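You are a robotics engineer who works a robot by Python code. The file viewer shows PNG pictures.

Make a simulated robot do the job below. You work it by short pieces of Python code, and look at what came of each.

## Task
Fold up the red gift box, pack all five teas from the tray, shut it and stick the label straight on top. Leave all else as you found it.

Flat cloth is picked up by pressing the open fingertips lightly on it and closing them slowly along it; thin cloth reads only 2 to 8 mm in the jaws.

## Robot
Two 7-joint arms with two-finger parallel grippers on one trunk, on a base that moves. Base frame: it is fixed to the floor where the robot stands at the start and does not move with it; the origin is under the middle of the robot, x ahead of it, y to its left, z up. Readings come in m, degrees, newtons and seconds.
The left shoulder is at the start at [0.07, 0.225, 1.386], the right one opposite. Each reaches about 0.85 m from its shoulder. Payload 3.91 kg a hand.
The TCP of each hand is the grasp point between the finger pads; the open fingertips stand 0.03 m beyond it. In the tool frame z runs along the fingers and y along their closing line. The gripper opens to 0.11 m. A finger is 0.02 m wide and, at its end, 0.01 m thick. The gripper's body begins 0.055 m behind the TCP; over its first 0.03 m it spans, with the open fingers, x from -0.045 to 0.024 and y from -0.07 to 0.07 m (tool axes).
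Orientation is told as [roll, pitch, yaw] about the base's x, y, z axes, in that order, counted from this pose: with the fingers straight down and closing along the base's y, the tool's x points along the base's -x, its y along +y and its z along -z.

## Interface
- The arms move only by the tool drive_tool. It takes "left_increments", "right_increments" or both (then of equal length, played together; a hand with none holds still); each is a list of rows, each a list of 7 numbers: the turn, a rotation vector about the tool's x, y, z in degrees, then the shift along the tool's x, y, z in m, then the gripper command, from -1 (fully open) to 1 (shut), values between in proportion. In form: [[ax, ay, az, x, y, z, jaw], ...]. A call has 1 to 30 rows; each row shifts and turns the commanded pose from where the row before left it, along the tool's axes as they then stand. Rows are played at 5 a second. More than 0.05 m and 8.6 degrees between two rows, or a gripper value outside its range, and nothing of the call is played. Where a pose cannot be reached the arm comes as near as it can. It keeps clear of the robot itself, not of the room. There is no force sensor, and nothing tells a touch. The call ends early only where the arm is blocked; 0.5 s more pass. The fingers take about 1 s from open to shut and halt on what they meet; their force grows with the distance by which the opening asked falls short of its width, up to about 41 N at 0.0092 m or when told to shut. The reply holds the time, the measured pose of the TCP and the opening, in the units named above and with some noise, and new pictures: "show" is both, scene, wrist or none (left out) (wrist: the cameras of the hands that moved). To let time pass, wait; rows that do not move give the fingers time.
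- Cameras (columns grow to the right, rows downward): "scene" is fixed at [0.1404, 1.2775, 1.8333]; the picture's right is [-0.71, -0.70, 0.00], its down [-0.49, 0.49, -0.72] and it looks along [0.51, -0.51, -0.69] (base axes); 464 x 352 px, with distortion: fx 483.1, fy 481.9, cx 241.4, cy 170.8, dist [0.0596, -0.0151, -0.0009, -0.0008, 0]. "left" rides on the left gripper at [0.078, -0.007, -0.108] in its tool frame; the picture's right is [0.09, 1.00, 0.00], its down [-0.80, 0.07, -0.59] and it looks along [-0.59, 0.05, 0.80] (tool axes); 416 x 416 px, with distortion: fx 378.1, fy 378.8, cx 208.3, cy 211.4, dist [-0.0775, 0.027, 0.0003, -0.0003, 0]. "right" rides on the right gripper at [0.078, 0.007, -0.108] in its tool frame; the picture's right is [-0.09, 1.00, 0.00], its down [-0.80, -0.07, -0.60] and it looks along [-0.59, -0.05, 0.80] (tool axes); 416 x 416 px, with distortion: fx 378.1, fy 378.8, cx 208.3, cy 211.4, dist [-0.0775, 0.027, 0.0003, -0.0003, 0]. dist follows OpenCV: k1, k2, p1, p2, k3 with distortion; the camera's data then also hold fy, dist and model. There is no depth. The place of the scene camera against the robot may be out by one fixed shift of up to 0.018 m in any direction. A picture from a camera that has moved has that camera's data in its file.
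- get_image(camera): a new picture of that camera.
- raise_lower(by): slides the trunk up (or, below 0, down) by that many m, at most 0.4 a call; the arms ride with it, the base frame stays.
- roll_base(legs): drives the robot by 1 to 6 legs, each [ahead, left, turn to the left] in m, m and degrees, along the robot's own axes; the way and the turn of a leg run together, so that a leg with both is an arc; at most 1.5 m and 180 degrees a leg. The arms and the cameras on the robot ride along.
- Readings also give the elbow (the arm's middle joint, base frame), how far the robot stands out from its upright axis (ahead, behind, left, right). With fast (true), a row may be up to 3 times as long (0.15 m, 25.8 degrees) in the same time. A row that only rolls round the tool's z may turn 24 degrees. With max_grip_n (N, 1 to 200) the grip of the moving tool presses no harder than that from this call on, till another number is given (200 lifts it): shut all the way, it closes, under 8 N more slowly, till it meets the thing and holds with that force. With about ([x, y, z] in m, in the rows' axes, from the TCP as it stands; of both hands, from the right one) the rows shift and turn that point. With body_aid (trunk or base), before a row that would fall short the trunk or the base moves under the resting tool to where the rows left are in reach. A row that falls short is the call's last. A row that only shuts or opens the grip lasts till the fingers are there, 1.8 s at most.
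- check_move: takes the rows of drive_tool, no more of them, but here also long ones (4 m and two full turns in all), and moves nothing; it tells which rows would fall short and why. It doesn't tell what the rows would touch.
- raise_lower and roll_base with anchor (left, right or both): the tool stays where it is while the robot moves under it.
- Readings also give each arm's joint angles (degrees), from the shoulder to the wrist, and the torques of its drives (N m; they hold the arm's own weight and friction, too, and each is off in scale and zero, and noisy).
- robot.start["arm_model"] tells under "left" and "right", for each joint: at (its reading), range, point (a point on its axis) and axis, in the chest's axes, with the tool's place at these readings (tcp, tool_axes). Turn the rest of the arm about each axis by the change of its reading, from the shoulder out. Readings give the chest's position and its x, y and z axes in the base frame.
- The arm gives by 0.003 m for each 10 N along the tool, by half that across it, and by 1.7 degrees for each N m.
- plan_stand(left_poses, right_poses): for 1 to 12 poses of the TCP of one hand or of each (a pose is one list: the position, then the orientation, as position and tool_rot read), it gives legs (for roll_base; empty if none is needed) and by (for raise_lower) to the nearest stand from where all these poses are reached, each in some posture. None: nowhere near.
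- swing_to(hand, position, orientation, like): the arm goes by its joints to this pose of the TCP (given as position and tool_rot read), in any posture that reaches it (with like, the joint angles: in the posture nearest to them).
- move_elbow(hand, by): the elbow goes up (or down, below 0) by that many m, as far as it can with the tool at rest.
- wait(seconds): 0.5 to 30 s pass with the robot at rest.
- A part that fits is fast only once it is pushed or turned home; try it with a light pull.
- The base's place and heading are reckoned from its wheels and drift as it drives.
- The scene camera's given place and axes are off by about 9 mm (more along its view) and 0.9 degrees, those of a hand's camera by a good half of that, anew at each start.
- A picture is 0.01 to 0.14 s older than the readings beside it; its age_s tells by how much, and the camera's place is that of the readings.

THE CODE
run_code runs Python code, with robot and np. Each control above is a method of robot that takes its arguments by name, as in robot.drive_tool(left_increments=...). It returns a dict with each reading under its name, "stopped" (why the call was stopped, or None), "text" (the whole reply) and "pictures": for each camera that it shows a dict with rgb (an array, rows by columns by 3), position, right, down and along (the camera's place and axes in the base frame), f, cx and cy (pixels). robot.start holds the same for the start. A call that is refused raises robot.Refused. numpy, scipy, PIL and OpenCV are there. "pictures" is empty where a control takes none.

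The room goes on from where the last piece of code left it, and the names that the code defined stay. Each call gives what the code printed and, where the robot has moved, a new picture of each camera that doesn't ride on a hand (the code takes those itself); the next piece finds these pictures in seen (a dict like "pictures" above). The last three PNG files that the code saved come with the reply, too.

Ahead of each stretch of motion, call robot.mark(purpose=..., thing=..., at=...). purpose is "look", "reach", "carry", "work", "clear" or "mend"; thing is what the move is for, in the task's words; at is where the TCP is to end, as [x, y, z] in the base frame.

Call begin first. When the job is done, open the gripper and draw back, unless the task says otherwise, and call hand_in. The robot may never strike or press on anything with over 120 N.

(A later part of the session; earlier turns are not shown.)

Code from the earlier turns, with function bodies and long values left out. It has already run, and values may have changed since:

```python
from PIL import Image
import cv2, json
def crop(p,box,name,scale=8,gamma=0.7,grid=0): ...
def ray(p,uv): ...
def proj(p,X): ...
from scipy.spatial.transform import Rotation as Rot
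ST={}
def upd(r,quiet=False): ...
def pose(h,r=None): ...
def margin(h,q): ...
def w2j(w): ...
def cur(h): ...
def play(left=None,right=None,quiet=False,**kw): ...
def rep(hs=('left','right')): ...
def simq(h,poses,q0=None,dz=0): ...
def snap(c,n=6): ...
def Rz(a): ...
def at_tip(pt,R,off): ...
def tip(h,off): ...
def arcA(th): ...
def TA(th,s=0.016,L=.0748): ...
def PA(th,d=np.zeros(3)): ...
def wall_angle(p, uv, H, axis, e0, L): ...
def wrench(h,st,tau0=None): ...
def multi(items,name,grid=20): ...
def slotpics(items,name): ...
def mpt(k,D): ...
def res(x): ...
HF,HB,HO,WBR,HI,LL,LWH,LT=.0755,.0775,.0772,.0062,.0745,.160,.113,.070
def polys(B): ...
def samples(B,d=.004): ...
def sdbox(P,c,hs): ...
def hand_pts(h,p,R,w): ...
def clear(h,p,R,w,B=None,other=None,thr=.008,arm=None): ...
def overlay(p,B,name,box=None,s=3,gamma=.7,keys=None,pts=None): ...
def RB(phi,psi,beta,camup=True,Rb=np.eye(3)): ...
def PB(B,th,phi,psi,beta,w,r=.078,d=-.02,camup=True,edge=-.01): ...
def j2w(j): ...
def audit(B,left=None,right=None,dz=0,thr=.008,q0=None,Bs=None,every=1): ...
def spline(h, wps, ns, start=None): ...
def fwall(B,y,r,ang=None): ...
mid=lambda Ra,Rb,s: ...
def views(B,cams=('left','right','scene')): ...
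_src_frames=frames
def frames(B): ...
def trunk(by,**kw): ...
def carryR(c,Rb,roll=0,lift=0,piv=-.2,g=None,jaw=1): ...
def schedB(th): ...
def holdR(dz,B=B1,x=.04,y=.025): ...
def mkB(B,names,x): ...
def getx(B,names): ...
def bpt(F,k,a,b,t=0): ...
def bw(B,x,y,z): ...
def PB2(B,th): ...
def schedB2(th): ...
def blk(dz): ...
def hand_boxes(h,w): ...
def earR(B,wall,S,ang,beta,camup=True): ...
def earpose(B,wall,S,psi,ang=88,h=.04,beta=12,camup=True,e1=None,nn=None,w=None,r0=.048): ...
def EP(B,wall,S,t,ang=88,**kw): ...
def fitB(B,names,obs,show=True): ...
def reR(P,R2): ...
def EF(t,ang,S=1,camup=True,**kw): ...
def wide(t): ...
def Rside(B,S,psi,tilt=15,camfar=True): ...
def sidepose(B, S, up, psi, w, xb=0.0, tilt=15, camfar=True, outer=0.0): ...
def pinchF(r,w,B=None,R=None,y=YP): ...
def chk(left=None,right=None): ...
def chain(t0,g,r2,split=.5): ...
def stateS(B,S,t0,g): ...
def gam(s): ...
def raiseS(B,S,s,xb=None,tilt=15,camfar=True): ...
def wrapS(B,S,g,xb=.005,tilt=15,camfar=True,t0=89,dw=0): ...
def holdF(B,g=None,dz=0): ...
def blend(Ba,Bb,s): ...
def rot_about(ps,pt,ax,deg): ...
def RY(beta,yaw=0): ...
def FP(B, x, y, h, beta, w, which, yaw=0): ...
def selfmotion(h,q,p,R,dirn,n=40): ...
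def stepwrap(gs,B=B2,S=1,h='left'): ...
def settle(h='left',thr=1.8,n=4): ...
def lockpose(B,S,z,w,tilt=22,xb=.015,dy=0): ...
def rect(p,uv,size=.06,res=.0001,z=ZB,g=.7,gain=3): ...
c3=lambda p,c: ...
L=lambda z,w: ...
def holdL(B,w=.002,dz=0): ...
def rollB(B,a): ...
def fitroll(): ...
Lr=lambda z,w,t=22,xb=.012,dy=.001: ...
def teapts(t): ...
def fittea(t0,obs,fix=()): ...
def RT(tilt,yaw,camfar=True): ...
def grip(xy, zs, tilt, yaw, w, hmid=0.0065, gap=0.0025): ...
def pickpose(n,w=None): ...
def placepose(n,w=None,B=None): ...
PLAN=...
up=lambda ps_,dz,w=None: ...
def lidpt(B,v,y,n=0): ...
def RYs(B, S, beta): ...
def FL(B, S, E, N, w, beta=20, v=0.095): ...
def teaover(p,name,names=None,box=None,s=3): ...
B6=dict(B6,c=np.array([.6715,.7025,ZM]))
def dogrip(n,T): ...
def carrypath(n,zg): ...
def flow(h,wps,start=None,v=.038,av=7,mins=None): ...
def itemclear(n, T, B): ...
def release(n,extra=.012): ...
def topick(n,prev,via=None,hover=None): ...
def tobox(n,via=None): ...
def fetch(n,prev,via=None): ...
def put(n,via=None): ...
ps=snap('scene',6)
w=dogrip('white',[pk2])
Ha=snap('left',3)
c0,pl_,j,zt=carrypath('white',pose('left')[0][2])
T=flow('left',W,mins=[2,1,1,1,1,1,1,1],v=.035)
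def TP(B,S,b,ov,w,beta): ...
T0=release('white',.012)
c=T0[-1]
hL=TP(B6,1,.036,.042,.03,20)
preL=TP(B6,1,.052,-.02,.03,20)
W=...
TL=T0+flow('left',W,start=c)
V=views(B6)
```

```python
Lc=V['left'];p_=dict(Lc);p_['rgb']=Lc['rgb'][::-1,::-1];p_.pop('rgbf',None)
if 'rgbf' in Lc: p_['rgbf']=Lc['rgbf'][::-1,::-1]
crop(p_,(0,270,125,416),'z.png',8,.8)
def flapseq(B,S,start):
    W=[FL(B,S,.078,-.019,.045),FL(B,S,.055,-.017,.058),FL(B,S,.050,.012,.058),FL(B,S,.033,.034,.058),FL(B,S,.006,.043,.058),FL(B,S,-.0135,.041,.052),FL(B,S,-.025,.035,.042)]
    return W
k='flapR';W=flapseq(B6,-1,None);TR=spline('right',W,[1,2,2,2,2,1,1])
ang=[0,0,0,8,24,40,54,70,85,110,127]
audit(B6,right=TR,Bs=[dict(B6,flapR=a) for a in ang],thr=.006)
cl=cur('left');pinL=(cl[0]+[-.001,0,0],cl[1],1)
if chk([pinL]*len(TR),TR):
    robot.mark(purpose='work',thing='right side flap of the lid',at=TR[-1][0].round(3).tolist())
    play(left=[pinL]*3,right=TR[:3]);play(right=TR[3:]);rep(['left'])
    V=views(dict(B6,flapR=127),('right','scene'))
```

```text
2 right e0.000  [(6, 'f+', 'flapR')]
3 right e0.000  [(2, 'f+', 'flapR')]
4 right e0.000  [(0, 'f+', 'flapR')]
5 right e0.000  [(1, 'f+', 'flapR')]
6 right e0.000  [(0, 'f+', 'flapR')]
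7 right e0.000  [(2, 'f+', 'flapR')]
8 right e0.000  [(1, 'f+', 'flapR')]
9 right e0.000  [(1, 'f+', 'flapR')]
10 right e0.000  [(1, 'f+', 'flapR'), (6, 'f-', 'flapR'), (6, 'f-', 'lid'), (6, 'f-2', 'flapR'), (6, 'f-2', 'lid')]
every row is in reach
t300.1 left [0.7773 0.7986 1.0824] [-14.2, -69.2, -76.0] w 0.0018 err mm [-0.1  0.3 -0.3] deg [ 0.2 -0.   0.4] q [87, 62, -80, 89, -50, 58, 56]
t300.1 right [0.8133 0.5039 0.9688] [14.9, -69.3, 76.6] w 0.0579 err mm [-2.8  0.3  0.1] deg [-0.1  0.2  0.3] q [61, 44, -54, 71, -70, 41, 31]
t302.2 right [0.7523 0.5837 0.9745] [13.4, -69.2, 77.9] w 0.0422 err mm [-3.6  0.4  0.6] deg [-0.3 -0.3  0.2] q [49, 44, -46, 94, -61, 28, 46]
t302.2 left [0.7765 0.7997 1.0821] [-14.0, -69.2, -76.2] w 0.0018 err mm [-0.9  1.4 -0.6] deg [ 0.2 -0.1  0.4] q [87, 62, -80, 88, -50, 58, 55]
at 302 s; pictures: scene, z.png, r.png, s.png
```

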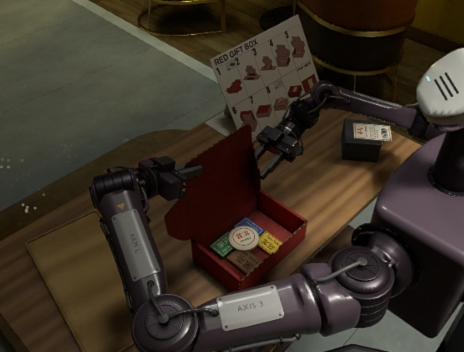

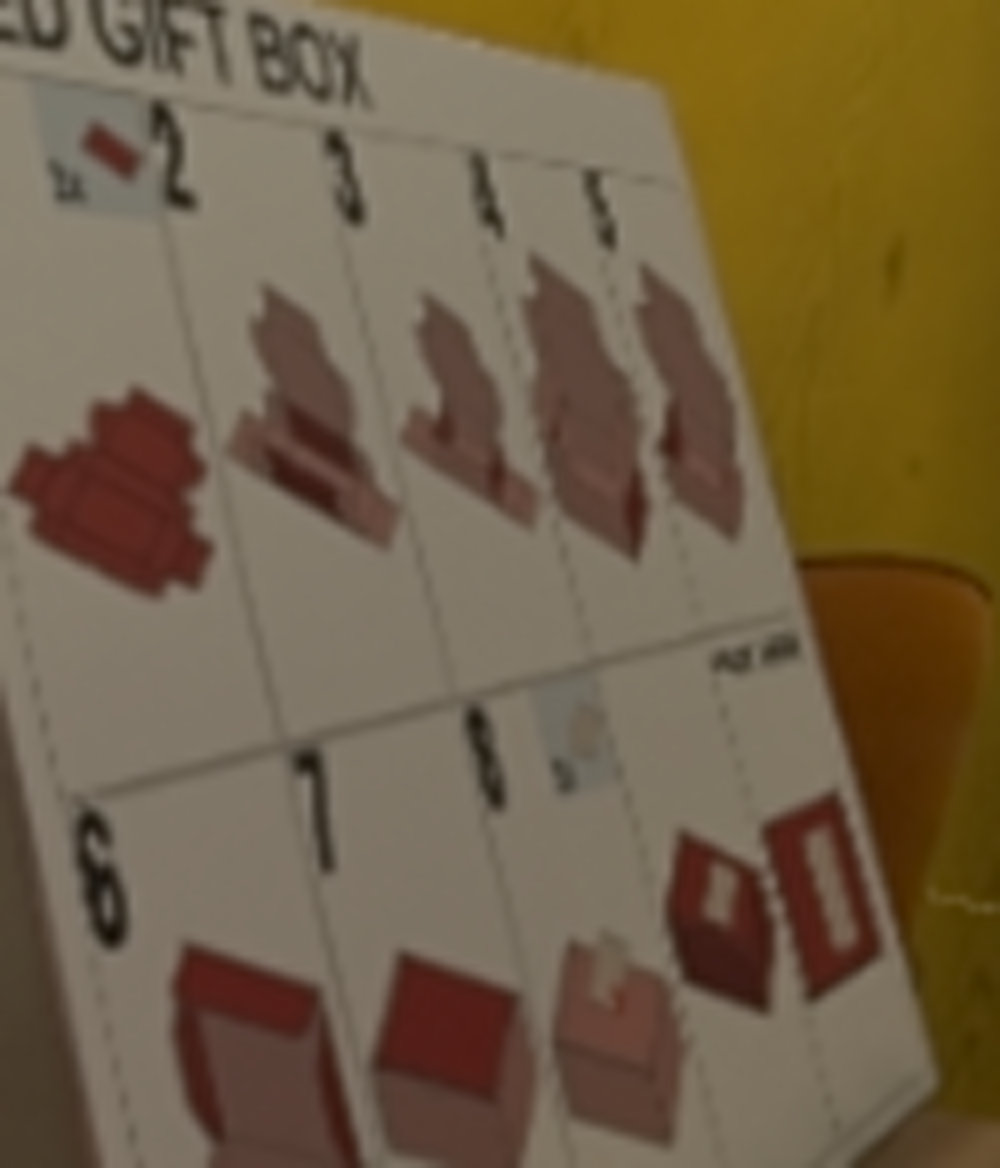

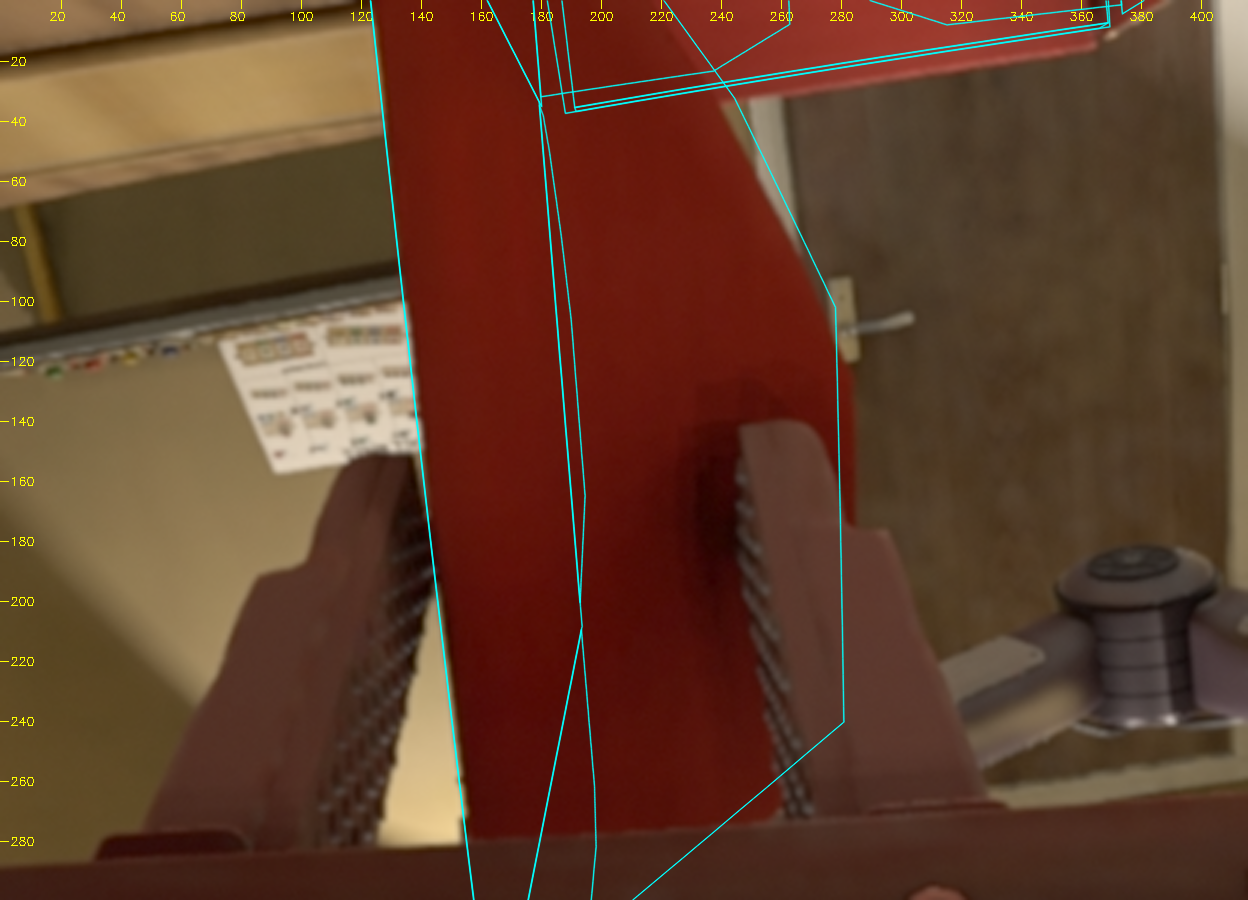

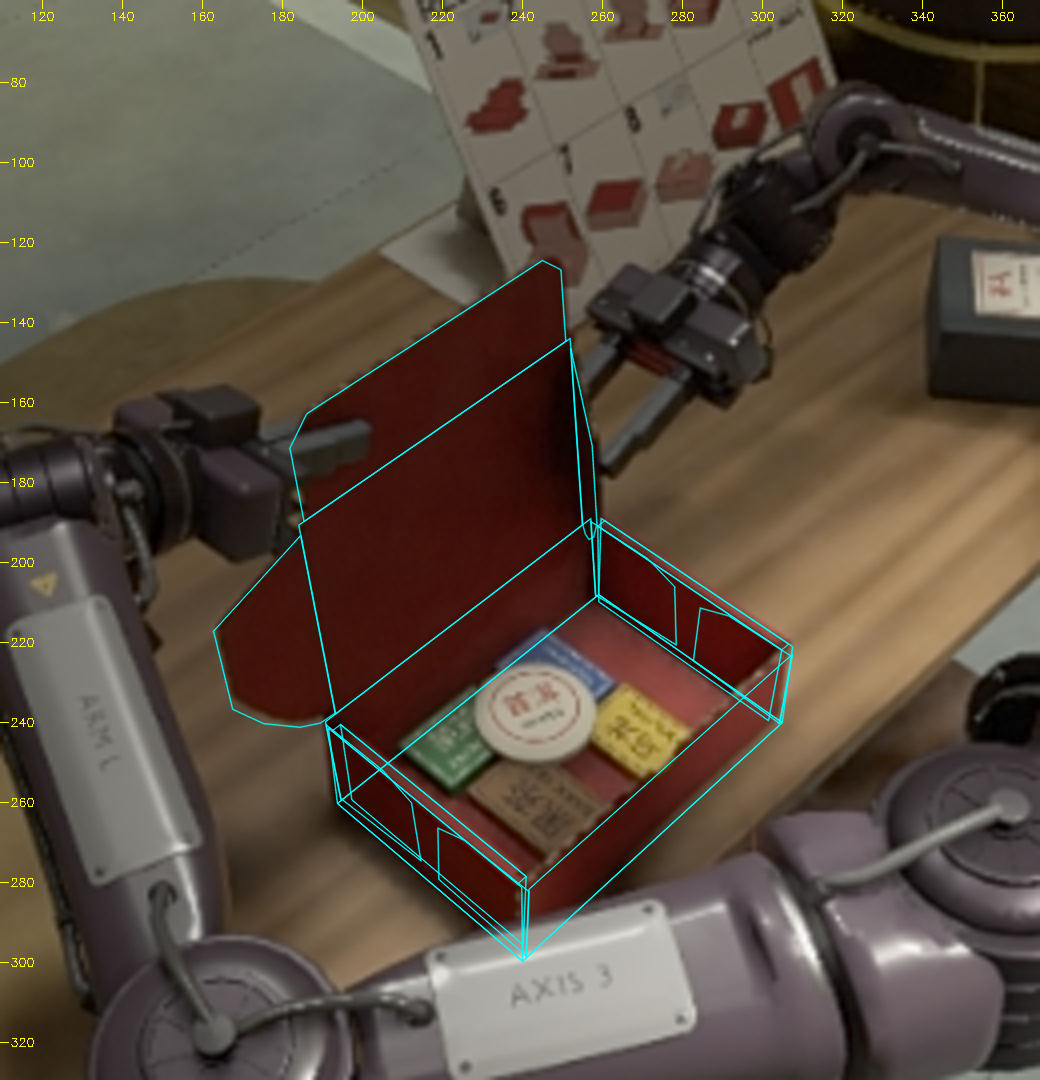

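```python
sq=FL(B6,-1,-.0345,.0250,.028)
T=spline('right',[sq],[2]);play(right=T+[T[-1]])
pr=snap('right',4);overlay(pr,dict(B6,flapR=141),'r.png',keys=['lid','flapR'])
upd(robot.wait(seconds=14),True);rep()
# outline of the flat flaps, seen from the scene camera, laid into the lid's plane
def inplane(p,B,k,ur,vr,res=.0004):
    o,u,v,n,_=frames(B)[k];U,Vv=np.meshgrid(np.arange(*ur,res),np.arange(vr[1],vr[0],-res))
    X=o+U[...,None]*u+Vv[...,None]*v;uv=proj(p,X.reshape(-1,3)).reshape(*U.shape,2).astype(np.float32)
    a=(p.get('rgbf',p['rgb']).astype(np.float32)/255)**.7*255;im=np.clip(cv2.remap(a,uv[...,0],uv[...,1],cv2.INTER_CUBIC),0,255).astype(np.uint8).copy()
    P=np.array(frames(B)[k][4]);cv2.polylines(im,[np.round(np.c_[(P[:,0]-ur[0])/res,(vr[1]-P[:,1])/res]).astype(np.int32)],True,(0,255,255),1)
    for t in np.arange(0,vr[1],.02): cv2.putText(im,'%d'%round(t*1e3),(2,int((vr[1]-t)/res)+4),0,.4,(255,255,0),1)
    return im
Bf=dict(B6,flapL=0,flapR=0)
Image.fromarray(np.hstack([inplane(ps,Bf,'flapR',(-.02,.09),(-.02,.25)),inplane(V['scene'],Bf,'flapL',(-.02,.09),(-.02,.25))])).save('z.png')
```

```text
t303.0 right [0.7568 0.5953 0.9724] [13.7, -69.1, 77.6] w 0.0282 err mm [-2.1  2.5 -1.3] deg [-0.4 -0.2  0.2] q [49, 42, -46, 93, -61, 27, 46]
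t317.0 left [0.7765 0.7995 1.0822] [-14.2, -69.2, -76.0] w 0.0018 err mm [-0.9  1.2 -0.5] deg [ 0.2 -0.   0.4] q [87, 62, -80, 88, -50, 58, 56]
t317.0 right [0.7571 0.5952 0.9727] [13.6, -69.1, 77.7] w 0.0282 err mm [-1.8  2.4 -1. ] deg [-0.4 -0.2  0.2] q [49, 42, -46, 93, -61, 27, 46]
at 317 s; pictures: scene, r.png, z.png
```

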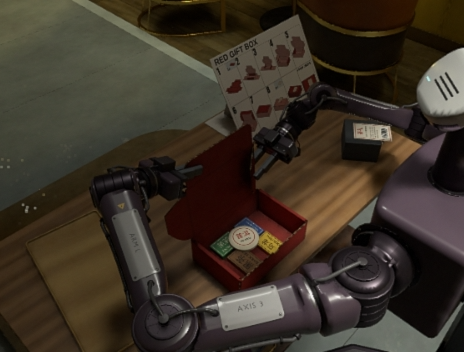

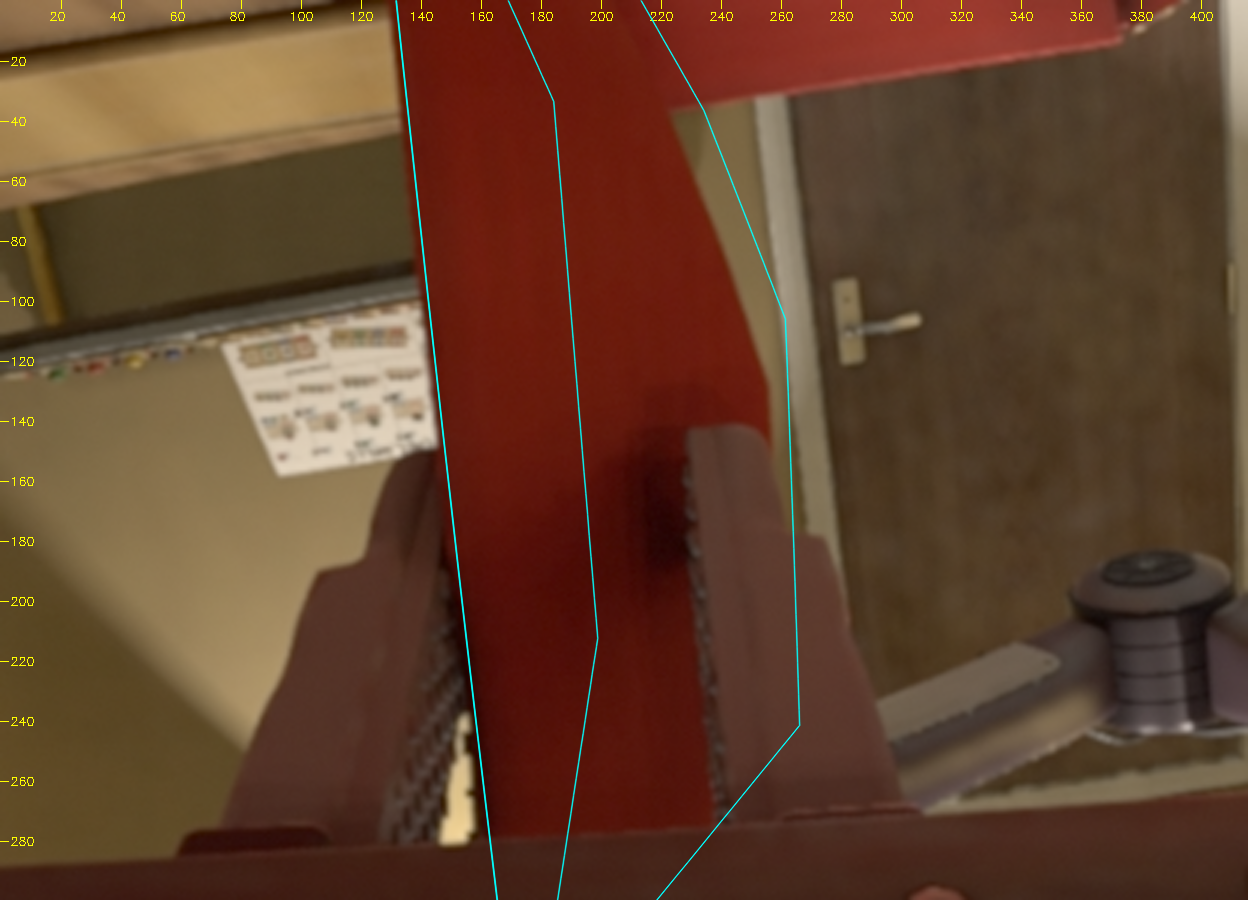

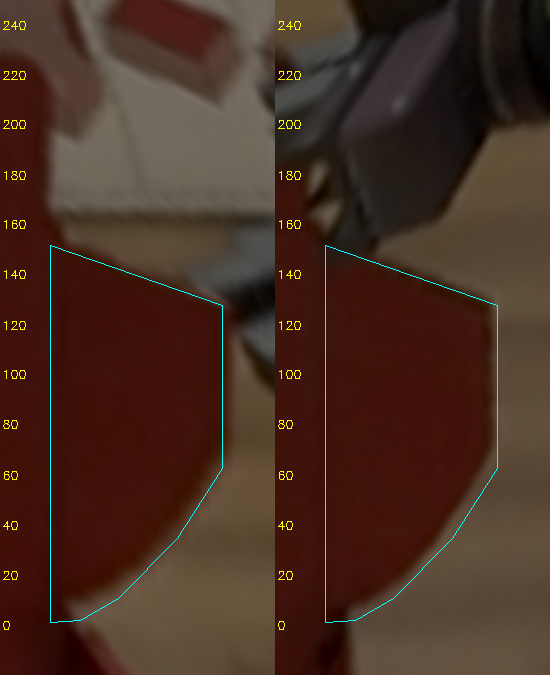

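```python
_frames_old=frames
def frames(B):
    F=_src_frames(B)
    for S in 'LR': F['flap'+S]=F['flap'+S][:4]+([(0,.008),(.012,.010),(.03,.021),(.051,.043),(.069,.072),(.069,.127),(0,.153)],)
    return F
B7=dict(B6,flapR=88,flapL=0)
hR=TP(B7,-1,.040,.018,.028,0);preR=TP(B7,-1,.038,-.018,.028,3)
c=cur('right')
W=[FL(B7,-1,-.012,.032,.036),FL(B7,-1,.022,.028,.034,18,.11),FL(B7,-1,.028,.018,.03,10,.16),preR,hR]
TR=flow('right',W,mins=[2,2,1,1,2])
qq=audit(B7,right=TR[3:],thr=.008);print(len(TR),qq)
def lidstate(s,B=None):
    return dict(B or B7,lid=float(np.interp(s,[0,.72,.93,1],[0,56,70,74.5])),tuck=float(np.interp(s,[0,.72,.93,1],[0,88,96,95])),flapL=88,flapR=88)
ssl=np.r_[np.linspace(0,.72,19)[1:],np.linspace(.72,1,7)[1:]]
Bc=[lidstate(s) for s in ssl];TC=[TP(b,-1,.040,.018,0,0) for b in Bc]
TCw=[(p,R,w2j(.002)) for p,R,j in TC]
q2=audit(B7,right=TCw[::3]+[TCw[-1]],Bs=Bc[::3]+[Bc[-1]],thr=.005,q0=qq)
for s in simq('right',TC,q0=qq['right'])[::4]+[simq('right',TC,q0=qq['right'])[-1]]: print(s[0].round().astype(int).tolist(),round(s[1],4),s[2][3].round(2),s[2][5].round(2))
for b in Bc[-6:]:
    F=frames(b);tp=bpt(F,'tuck',LT,0,-.0011);fw=bpt(F,'front',HF,0,.0011);print(round(b['lid'],1),round(b['tuck'],1),((tp-fw)*1e3).round(1))
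```

```text
10 {'right': array([ 50.09125193,  44.48433967, -43.69774986,  92.68388554,
       -44.14277066,  42.07953016,  57.84119182])}
0 right e0.000  [(0, 'f+', 'tuck'), (0, 'f-', 'tuck')]
1 right e0.000  [(0, 'f+', 'tuck'), (0, 'f-', 'tuck')]
2 right e0.000  [(0, 'f+', 'tuck'), (0, 'f-', 'tuck')]
3 right e0.000  [(0, 'f+', 'tuck'), (0, 'f-', 'tuck')]
4 right e0.000  [(0, 'f+', 'tuck'), (0, 'f-', 'tuck')]
5 right e0.000  [(0, 'f+', 'tuck'), (0, 'f-', 'tuck')]
6 right e0.000  [(0, 'f+', 'tuck'), (0, 'f-', 'tuck'), (2, 'f+2', 'flapR')]
7 right e0.000  [(0, 'f+', 'tuck'), (0, 'f-', 'tuck'), (1, 'f+2', 'flapR'), (3, 'f+', 'flapR')]
8 right e0.000  [(0, 'f+', 'tuck'), (0, 'f+2', 'brR'), (0, 'f+2', 'inR'), (0, 'f+2', 'outR'), (0, 'f-', 'tuck'), (1, 'f+2', 'flapR')]
[49, 47, -44, 97, -41, 42, 52] 0.0 [0.49 0.19 1.04] [0.77 0.39 1.08]
[42, 56, -46, 110, -30, 39, 26] 0.0 [0.45 0.15 1.05] [0.71 0.39 1.07]
[37, 64, -50, 119, -21, 38, -7] 0.0 [0.42 0.13 1.06] [0.66 0.39 1.04]
[33, 67, -56, 122, -16, 37, -44] 0.0 [0.4  0.12 1.07] [0.63 0.39 1.  ]
[31, 67, -62, 120, -13, 38, -82] 0.0 [0.4  0.13 1.06] [0.61 0.39 0.96]
[31, 66, -68, 116, -11, 40, -110] 0.0 [0.4  0.13 1.06] [0.61 0.39 0.92]
[32, 64, -72, 113, -10, 41, -123] 0.0 [0.4  0.13 1.05] [0.6  0.39 0.89]
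59.1 89.8 [ 2.   0.  37.9]
62.2 91.6 [ 2.   0.  27.3]
65.3 93.3 [ 2.7  0.  17. ]
68.4 95.1 [4.  0.  6.8]
71.5 95.7 [ 4.5  0.  -2.5]
74.5 95.0 [  4.1   0.  -11.1]
at 317 s; pictures: none, as the robot has not moved
```

```python
upd(robot.wait(seconds=6),True)
if chk(right=TR):
    robot.mark(purpose='reach',thing='tuck flap of the lid',at=hR[0].round(3).tolist())
    play(right=TR)
    V=views(B7,('right','scene'))
```

```text
every row is in reach
t325.9 right [0.7776 0.5826 1.0769] [90.5, -85.3, 0.0] w 0.0283 err mm [-1.4  0.5  0.4] deg [ 0.  -0.3  0.2] q [45, 40, -33, 92, -55, 38, 52]
at 326 s; pictures: scene, r.png, s.png
```

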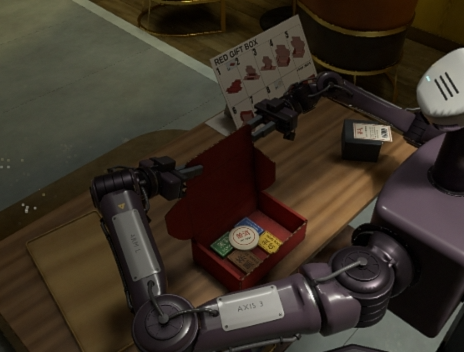

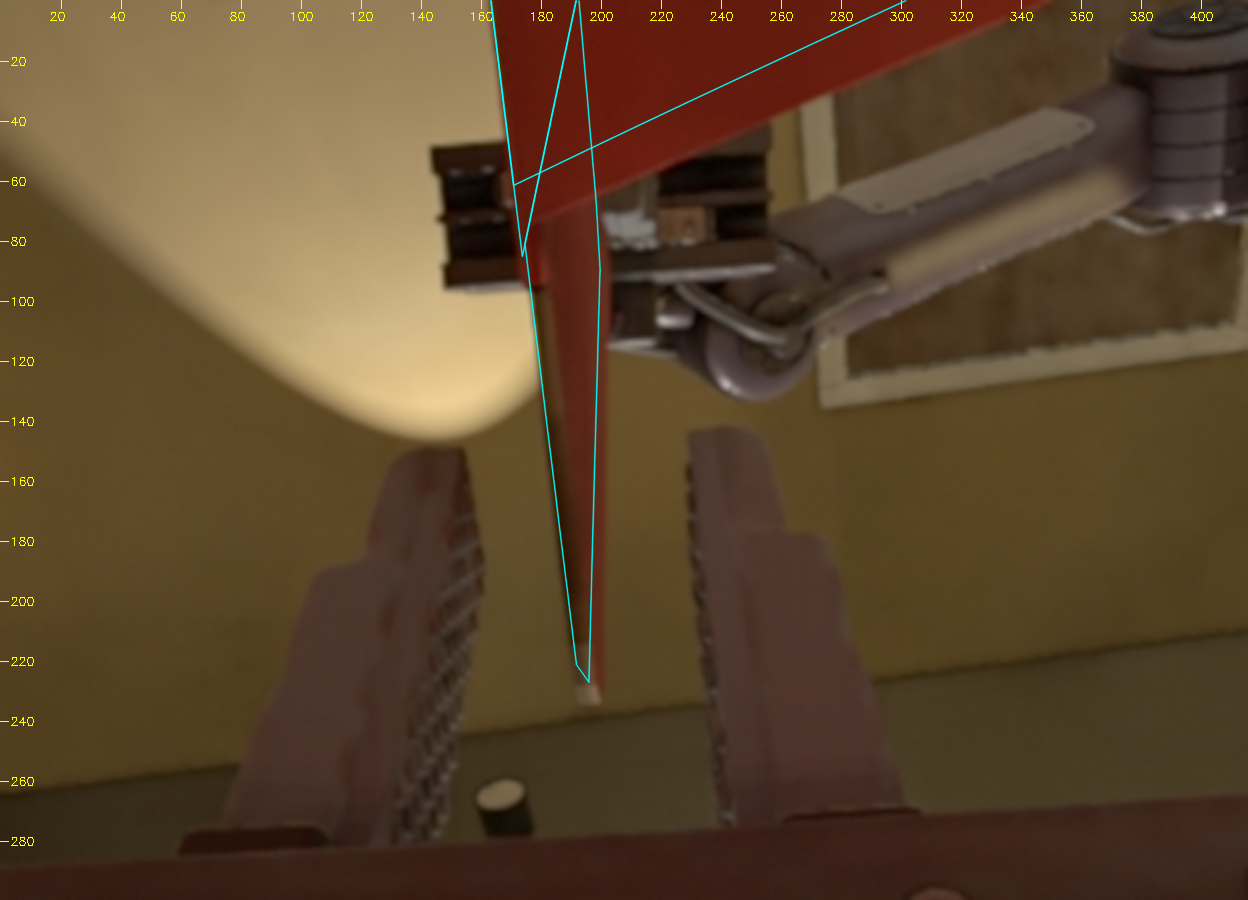

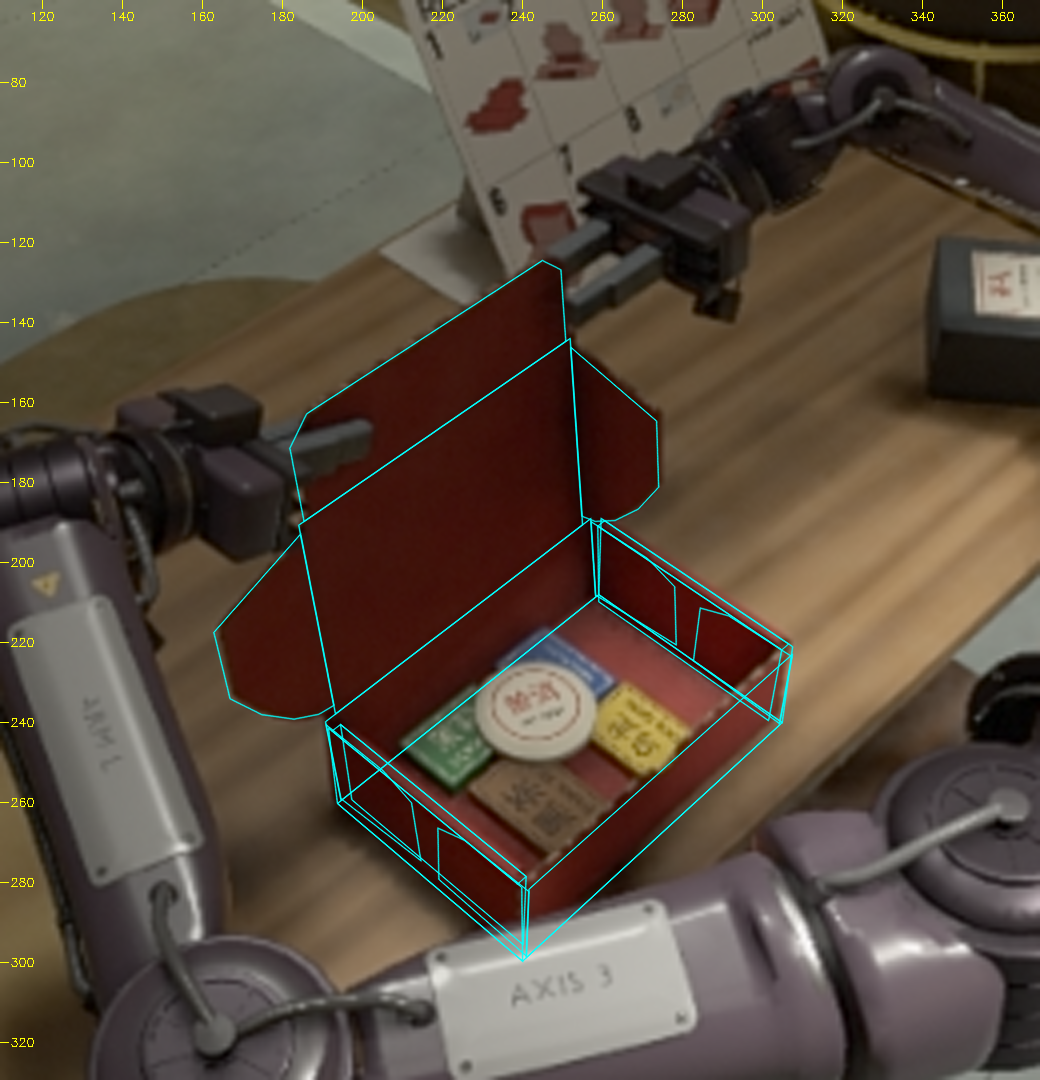

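```python
pr=V['right'];p,R=pose('right');w=ST['right_gripper_width']
pts=[p+R@[x,s*w/2,z] for x in(.01,-.01) for s in(1,-1) for z in(.03,.005)]
overlay(pr,B7,'r.png',(130,40,270,250),5,keys=['tuck','flapR','lid'],pts=pts)
o,u,v,n,_=frames(B7)['tuck']
def onplane(pic,uv,pt,nn):
    d=ray(pic,np.array(uv,float));return pic['position']+d*((pt-pic['position'])@nn)/(d@nn)
for nm,uv,y in(('tuck root',(180.5,96),-.109),('flap root',(176,73.5),-.113),('tip',(195,233),-.094),('chamfer',(193,214),-.109)):
    X=onplane(pr,uv,o+v*y,v);print(nm,round((X-o)@u,4),round((X-o)@n,4))
print('finger b',(p-o)@u,'overlap',(p+R[:,2]*.03-o)@v+.109)
```

```text
tuck root 0.005 0.0014
flap root -0.0033 0.0012
tip 0.0736 -0.0006
chamfer 0.0517 0.0009
finger b 0.04032866727863034 overlap 0.018545920417435677
at 326 s; pictures: r.png
```

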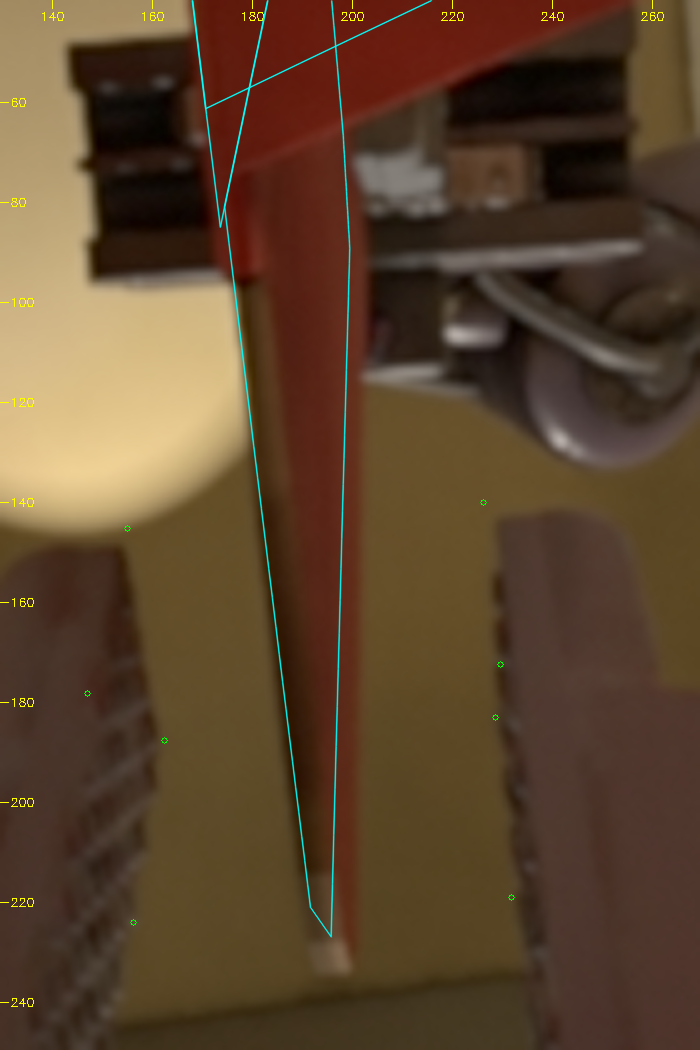

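```python
LL=.162
def frames(B):
    F=_src_frames(B)
    for S in 'LR': F['flap'+S]=F['flap'+S][:4]+([(0,.008),(.012,.010),(.03,.021),(.051,.043),(.069,.072),(.069,.129),(0,.155)],)
    return F
B7=dict(B7,flapR=85)
pinR=TP(B7,-1,.040,.018,0,0);pinR=(pinR[0]+[-.0005,0,0],pinR[1],1)
cl=cur('left');o0=(cl[0],cl[1],w2j(.03))
W=[TP(B7,1,.04,-.015,.032,20),FL(B7,1,.052,-.019,.05,20,.175),FL(B7,1,.059,-.017,.058,20,.105)]
TL1=flow('left',W,start=o0,mins=[2,2,2])
W2=[FL(B7,1,.053,.012,.058),FL(B7,1,.035,.034,.058),FL(B7,1,.006,.043,.058),FL(B7,1,-.0135,.041,.052),FL(B7,1,-.025,.034,.042),FL(B7,1,-.035,.0265,.028)]
TL2=spline('left',W2,[2,2,2,1,1,2],start=TL1[-1]);TL2+=[TL2[-1]]
ang=[0]*len(TL1)+[8,23,38,52,68,85,110,127,137,144,144]
audit(B7,left=TL1+TL2,Bs=[dict(B7,flapL=a) for a in ang],thr=.005)
if chk([cl,o0]+TL1+TL2,[(pinR[0],pinR[1],w2j(.015)),pinR]):
    robot.mark(purpose='work',thing='left side flap of the lid',at=TL2[-1][0].round(3).tolist())
    play(left=[cl,cl,o0]+TL1+TL2,right=[(pinR[0],pinR[1],w2j(.015)),pinR])
    V=views(dict(B7,flapL=144),('left','scene'))
```

```text
6 left e0.000  [(-1, 'f-', 'flapL')]
7 left e0.000  [(0, 'f-', 'flapL')]
8 left e0.000  [(1, 'f-', 'flapL')]
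9 left e0.000  [(0, 'f-', 'flapL')]
10 left e0.000  [(2, 'f-', 'flapL')]
11 left e0.000  [(1, 'f-', 'flapL')]
12 left e0.000  [(1, 'f-', 'flapL')]
13 left e0.000  [(1, 'f-', 'flapL')]
14 left e0.000  [(0, 'f-', 'flapL'), (4, 'f+', 'flapL'), (4, 'f+', 'lid'), (4, 'f+2', 'flapL'), (4, 'f+2', 'lid')]
15 left e0.000  [(0, 'f+', 'lid'), (0, 'f+2', 'flapL'), (0, 'f+2', 'lid'), (0, 'f-', 'flapL'), (3, 'f+', 'flapL')]
16 left e0.000  [(0, 'f+', 'lid'), (0, 'f+2', 'flapL'), (0, 'f+2', 'lid'), (0, 'f-', 'flapL'), (3, 'f+', 'flapL')]
every row is in reach
t330.7 left [0.7547 0.8145 0.9753] [-14.1, -69.4, -76.4] w 0.0281 err mm [-1.5  1.9  1.5] deg [ 0.  -0.1  0.1] q [73, 64, -80, 88, -47, 56, 44]
t330.7 right [0.7767 0.5817 1.0794] [89.0, -85.2, 1.2] w 0.0016 err mm [-1.9 -0.4  1. ] deg [-0.1 -0.2 -0.1] q [45, 40, -33, 92, -55, 38, 52]
at 331 s; pictures: scene, l.png, s.png
```

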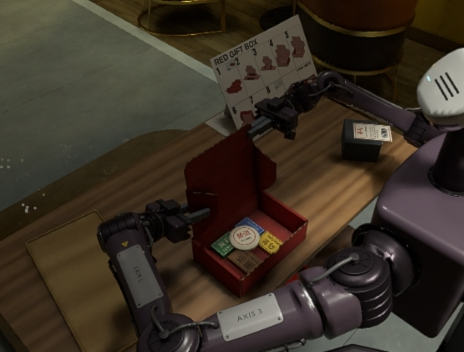

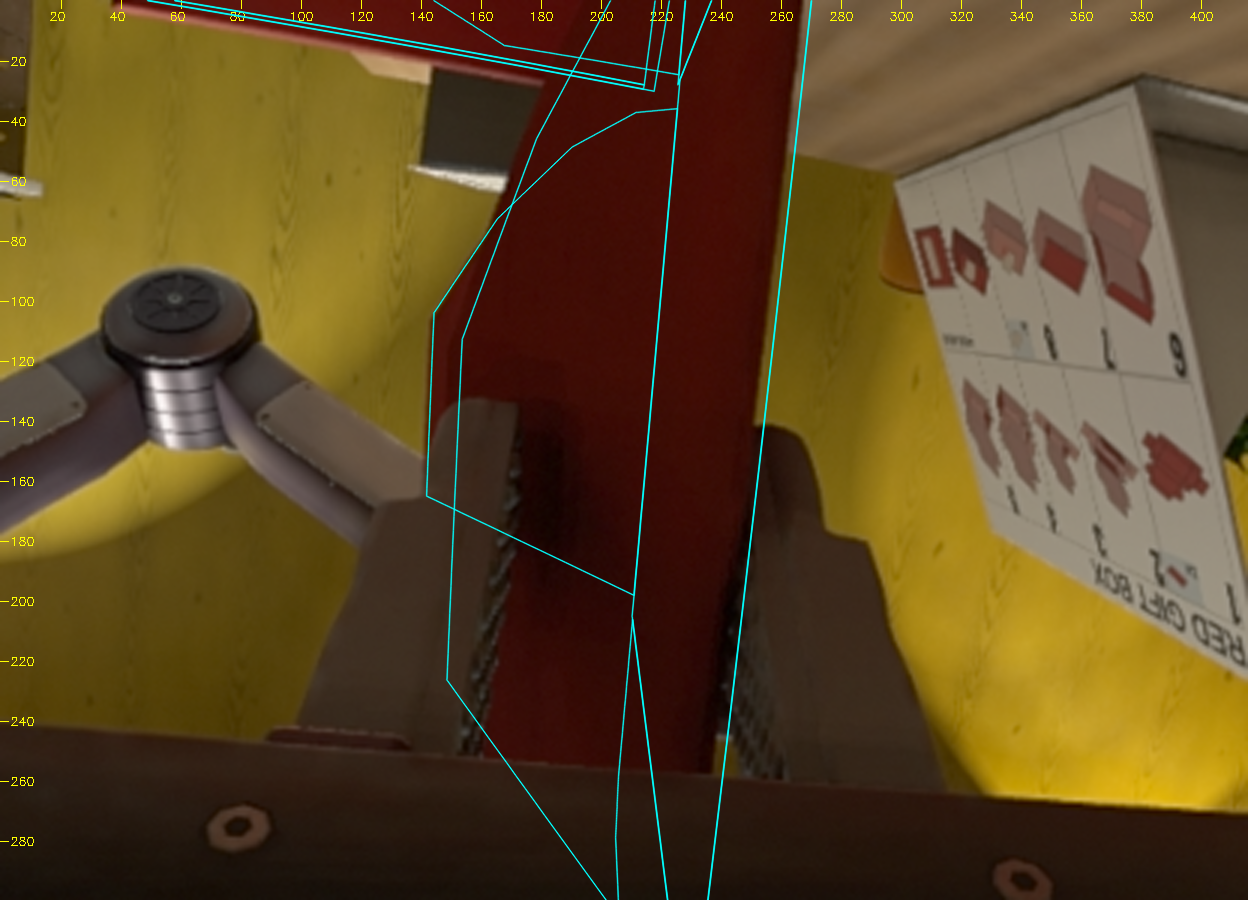

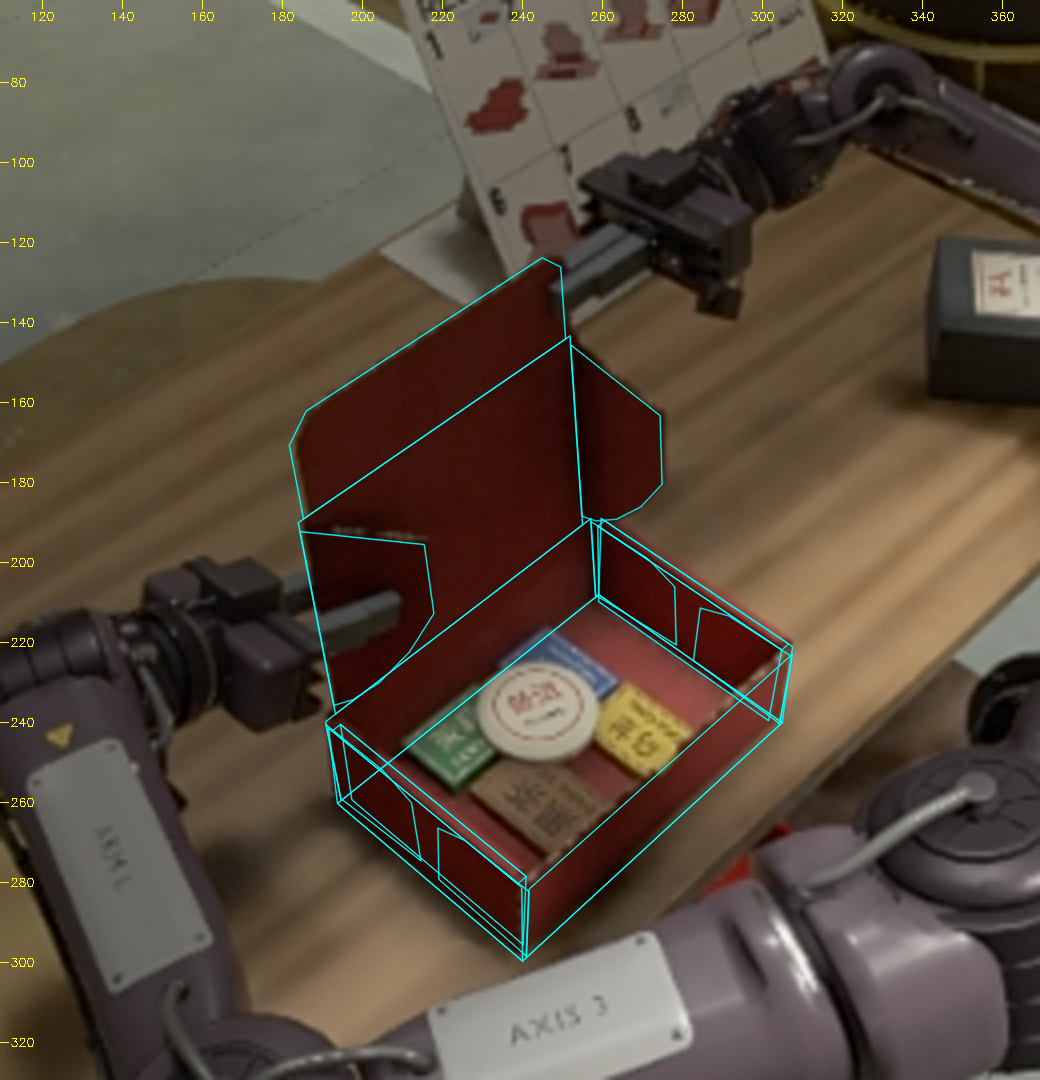

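```python
sq=FL(B7,1,-.039,.0220,.0235)
play(left=[sq,sq]);pl=snap('left',4);overlay(pl,dict(B7,flapL=150),'l.png',keys=['lid','flapL'])
upd(robot.wait(seconds=12),True);rep()
ps=snap('scene',8);pr=snap('right',4)
a=overlay(ps,B7,None,(235,130,300,205),10,keys=['flapR','lid','outR','inR']);Image.fromarray(a).save('s.png')
overlay(pr,B7,'r.png',(140,0,416,120),4,keys=['flapR']);
```

```text
t331.6 left [0.7572 0.8107 0.9759] [-14.4, -69.5, -75.8] w 0.0244 err mm [-1.3  2.1  2.3] deg [-0.1 -0.   0.4] q [74, 64, -82, 88, -45, 56, 46]
t343.6 left [0.7572 0.8107 0.9759] [-14.6, -69.4, -75.8] w 0.0244 err mm [-1.3  2.1  2.3] deg [-0.   0.1  0.2] q [74, 64, -82, 88, -45, 56, 46]
t343.6 right [0.7765 0.582  1.0792] [89.7, -85.2, 0.7] w 0.0016 err mm [-2.1 -0.1  0.8] deg [-0.  -0.2  0.1] q [45, 40, -33, 92, -54, 38, 52]
at 344 s; pictures: scene, l.png, s.png, r.png
```

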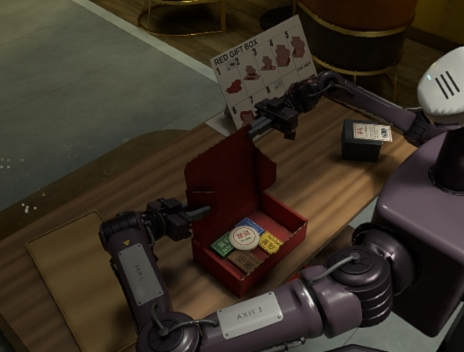

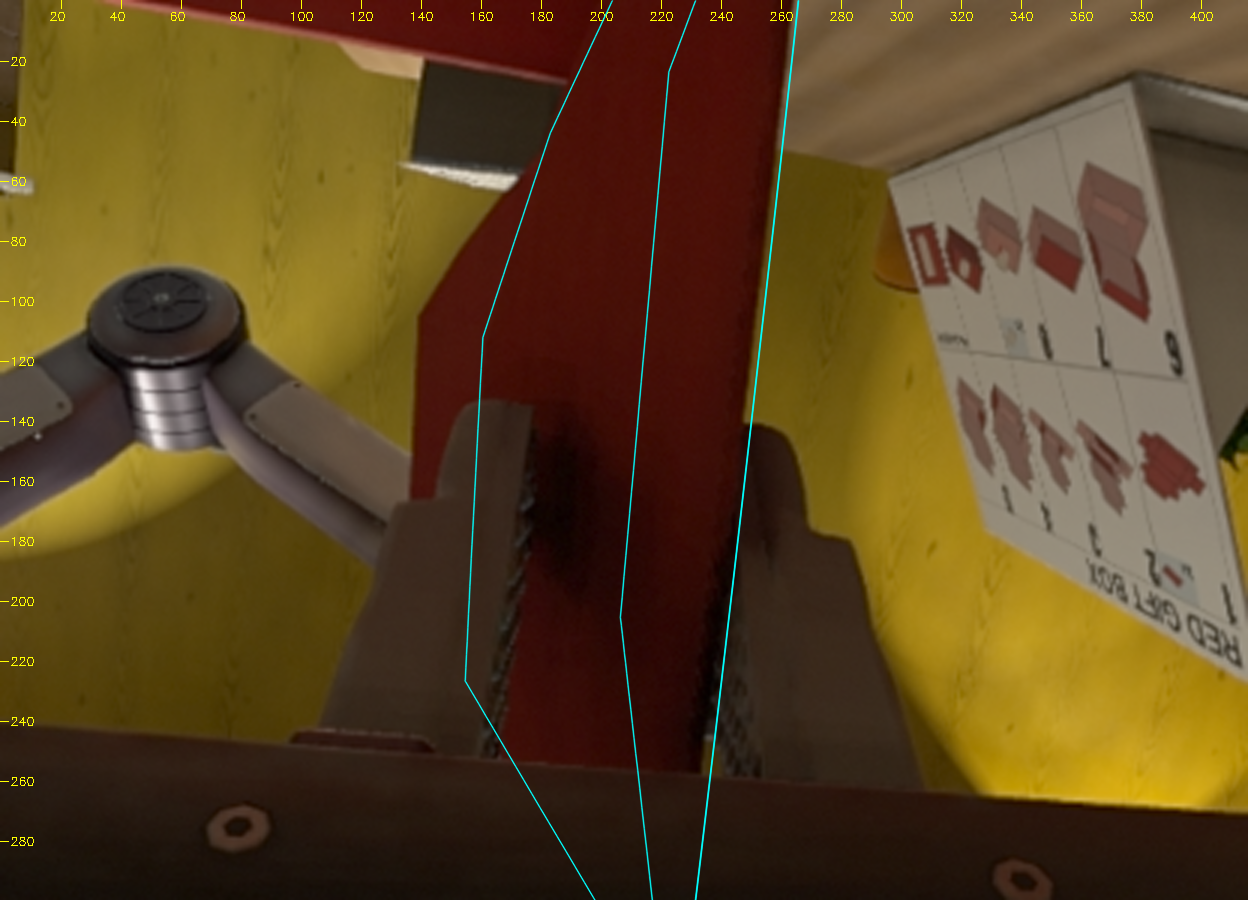

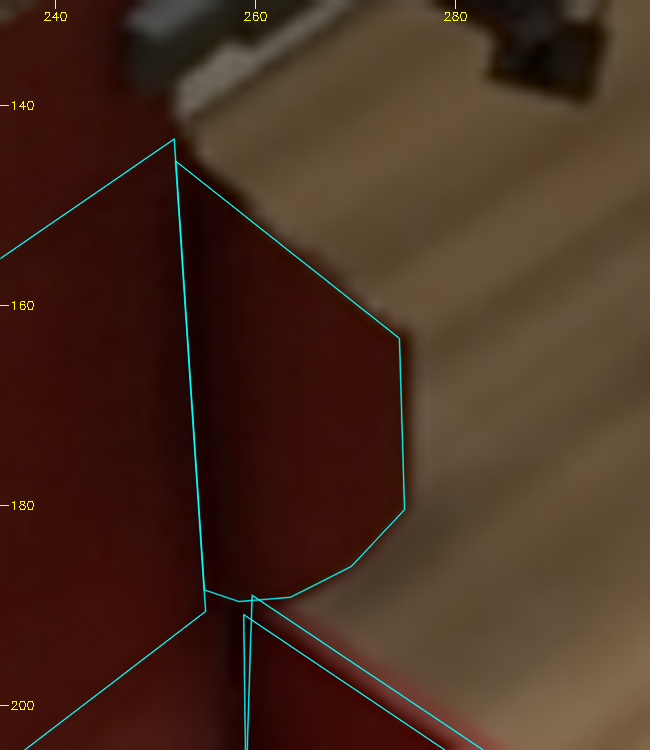

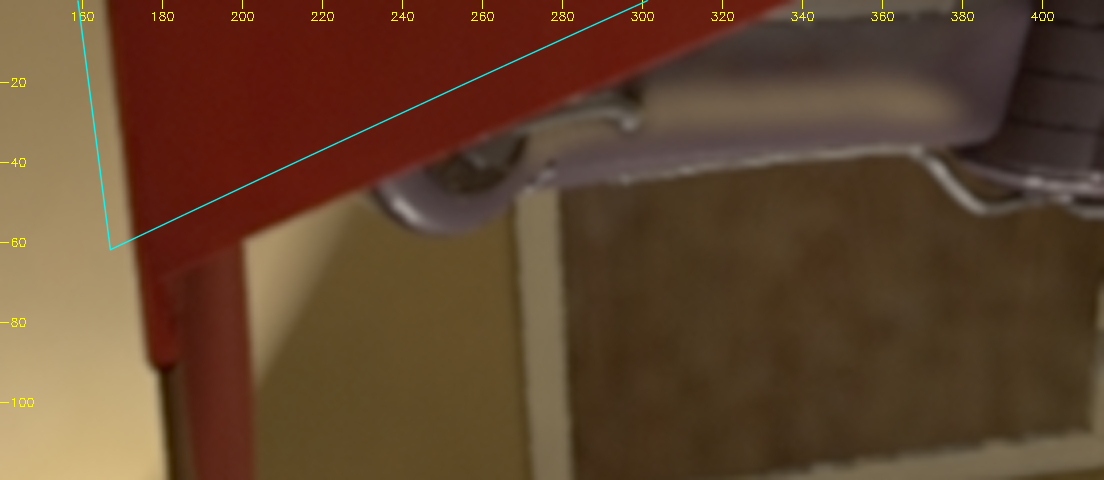

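```python
B7=dict(B7,flapL=87,flapR=85)
def lidstate(s,B=None):
    return dict(B or B7,lid=float(np.interp(s,[0,.72,.93,1],[0,55,69.5,73.5])),tuck=float(np.interp(s,[0,.72,.93,1],[0,88,97.5,96.5])))
ssl=np.r_[np.linspace(0,.72,18)[1:],np.linspace(.72,1,7)[1:]]
Bc=[lidstate(s) for s in ssl];TC=[TP(b,-1,.040,.018,0,0) for b in Bc];TC=[(p+[-.0008,0,0],R,1) for p,R,j in TC]
for b in Bc[-5:]:
    F=frames(b);tp=bpt(F,'tuck',LT,0,-.0011);fw=bpt(F,'front',HF,0,.0011);print(round(b['lid'],1),round(b['tuck'],1),((tp-fw)*1e3).round(1))
def touch(h,R,w,pt,nrm):
    # pose with the fingertips' foremost corner (against nrm) at pt
    cs=np.array([[x,y,.03] for x in(-.01,.01) for y in(-w/2-.009,w/2+.009)]);d=(cs@R.T)@nrm;k=d<d.min()+.001
    return (pt-R@cs[k].mean(0),R,w2j(w))
def pressL(B,gap=0,v=.142,y=.055,tilt=35,yaw=-60):
    F=frames(B);return touch('left',RT(tilt,yaw,False),.004,bpt(F,'lid',v,y,-.0011-gap),-F['lid'][3])
for tilt,yaw in((35,-60),(30,-40),(40,-75),(25,-20)):
    ps_=[pressL(Bc[-1],0,tilt=tilt,yaw=yaw),pressL(dict(B7,lid=96),0,tilt=tilt,yaw=yaw)]
    wait_=(ps_[0][0]+[0,.14,.04],ps_[0][1],ps_[0][2])
    T=flow('left',[FL(B7,1,.03,.03,.03),wait_,up(ps_[0],.02),ps_[0],ps_[1]])
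    S_=simq('left',T);print(tilt,yaw,len(T),'min margin',round(min(margin('left',s[0]) for s in S_)),'e',round(max(s[1] for s in S_),4),S_[-1][0].round().astype(int).tolist(),S_[-4][0].round().astype(int).tolist())
```

```text
61.4 92.2 [ 1.4  0.  30.3]
64.7 94.3 [ 2.2  0.  19.4]
67.9 96.4 [3.8 0.  8.7]
70.8 97.2 [ 4.4  0.  -0.3]
73.5 96.5 [ 3.8  0.  -7.9]
35 -60 16 min margin 7 e 0.0 [66, 78, -78, 137, -50, -8, 81] [78, 77, -71, 137, -61, 4, 91]
30 -40 18 min margin 3 e 0.0 [71, 70, -80, 141, -62, -23, 111] [80, 69, -69, 141, -74, -8, 119]
40 -75 14 min margin 12 e 0.0 [69, 80, -82, 132, -46, 7, 63] [80, 79, -77, 131, -56, 16, 72]
25 -20 21 min margin 1 e 0.0078 [95, 56, -101, 140, -71, -26, 150] [102, 58, -89, 141, -80, -10, 152]
at 344 s; pictures: none, as the robot has not moved
```

```python
PT=dict(tilt=42,yaw=-85)
p0=pressL(Bc[-1],0,**PT);wait_=(p0[0]+[.02,.125,.035],p0[1],p0[2])
TL=flow('left',[FL(B7,1,-.012,.032,.034),FL(B7,1,.035,.034,.03,22),wait_],mins=[2,2,4])
n1=9;TR=[cur('right')]*4+TC[:n1]
print([round(b['lid']) for b in Bc])
Bs=[dict(B7,flapL=a) for a in(130,108,87,87)]+Bc[:n1]
audit(B7,left=TL,Bs=Bs,thr=.008)
if chk(TL,TR):
    robot.mark(purpose='work',thing='lid of the gift box',at=TC[-1][0].round(3).tolist())
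    play(left=TL,right=TR)
    V=views(Bc[n1-1])
```

```text
[3, 6, 10, 13, 16, 19, 23, 26, 29, 32, 36, 39, 42, 45, 49, 52, 55, 58, 61, 65, 68, 71, 74]
0 left e0.000  [(-2, 'f-', 'flapL'), (0, 'f+', 'flapL'), (0, 'f+', 'lid'), (0, 'f+2', 'flapL'), (0, 'f+2', 'lid')]
1 left e0.000  [(-1, 'f-', 'flapL'), (1, 'f+', 'flapL'), (1, 'f+', 'lid')]
every row is in reach
t346.8 left [0.6597 0.8977 0.9937] [0.0, -41.8, -84.8] w 0.0038 err mm [ 0.9  1.9 -0.6] deg [0.2 0.  0.2] q [91, 84, -85, 112, -70, 36, 41]
t346.8 right [0.653  0.5823 1.0376] [-90.1, -19.2, -179.8] w 0.0016 err mm [-3.8  0.9 -0.7] deg [ 0.1 -0.1 -0.1] q [24, 60, -35, 120, -30, 36, -15]
at 347 s; pictures: scene, l.png, r.png, s.png
```

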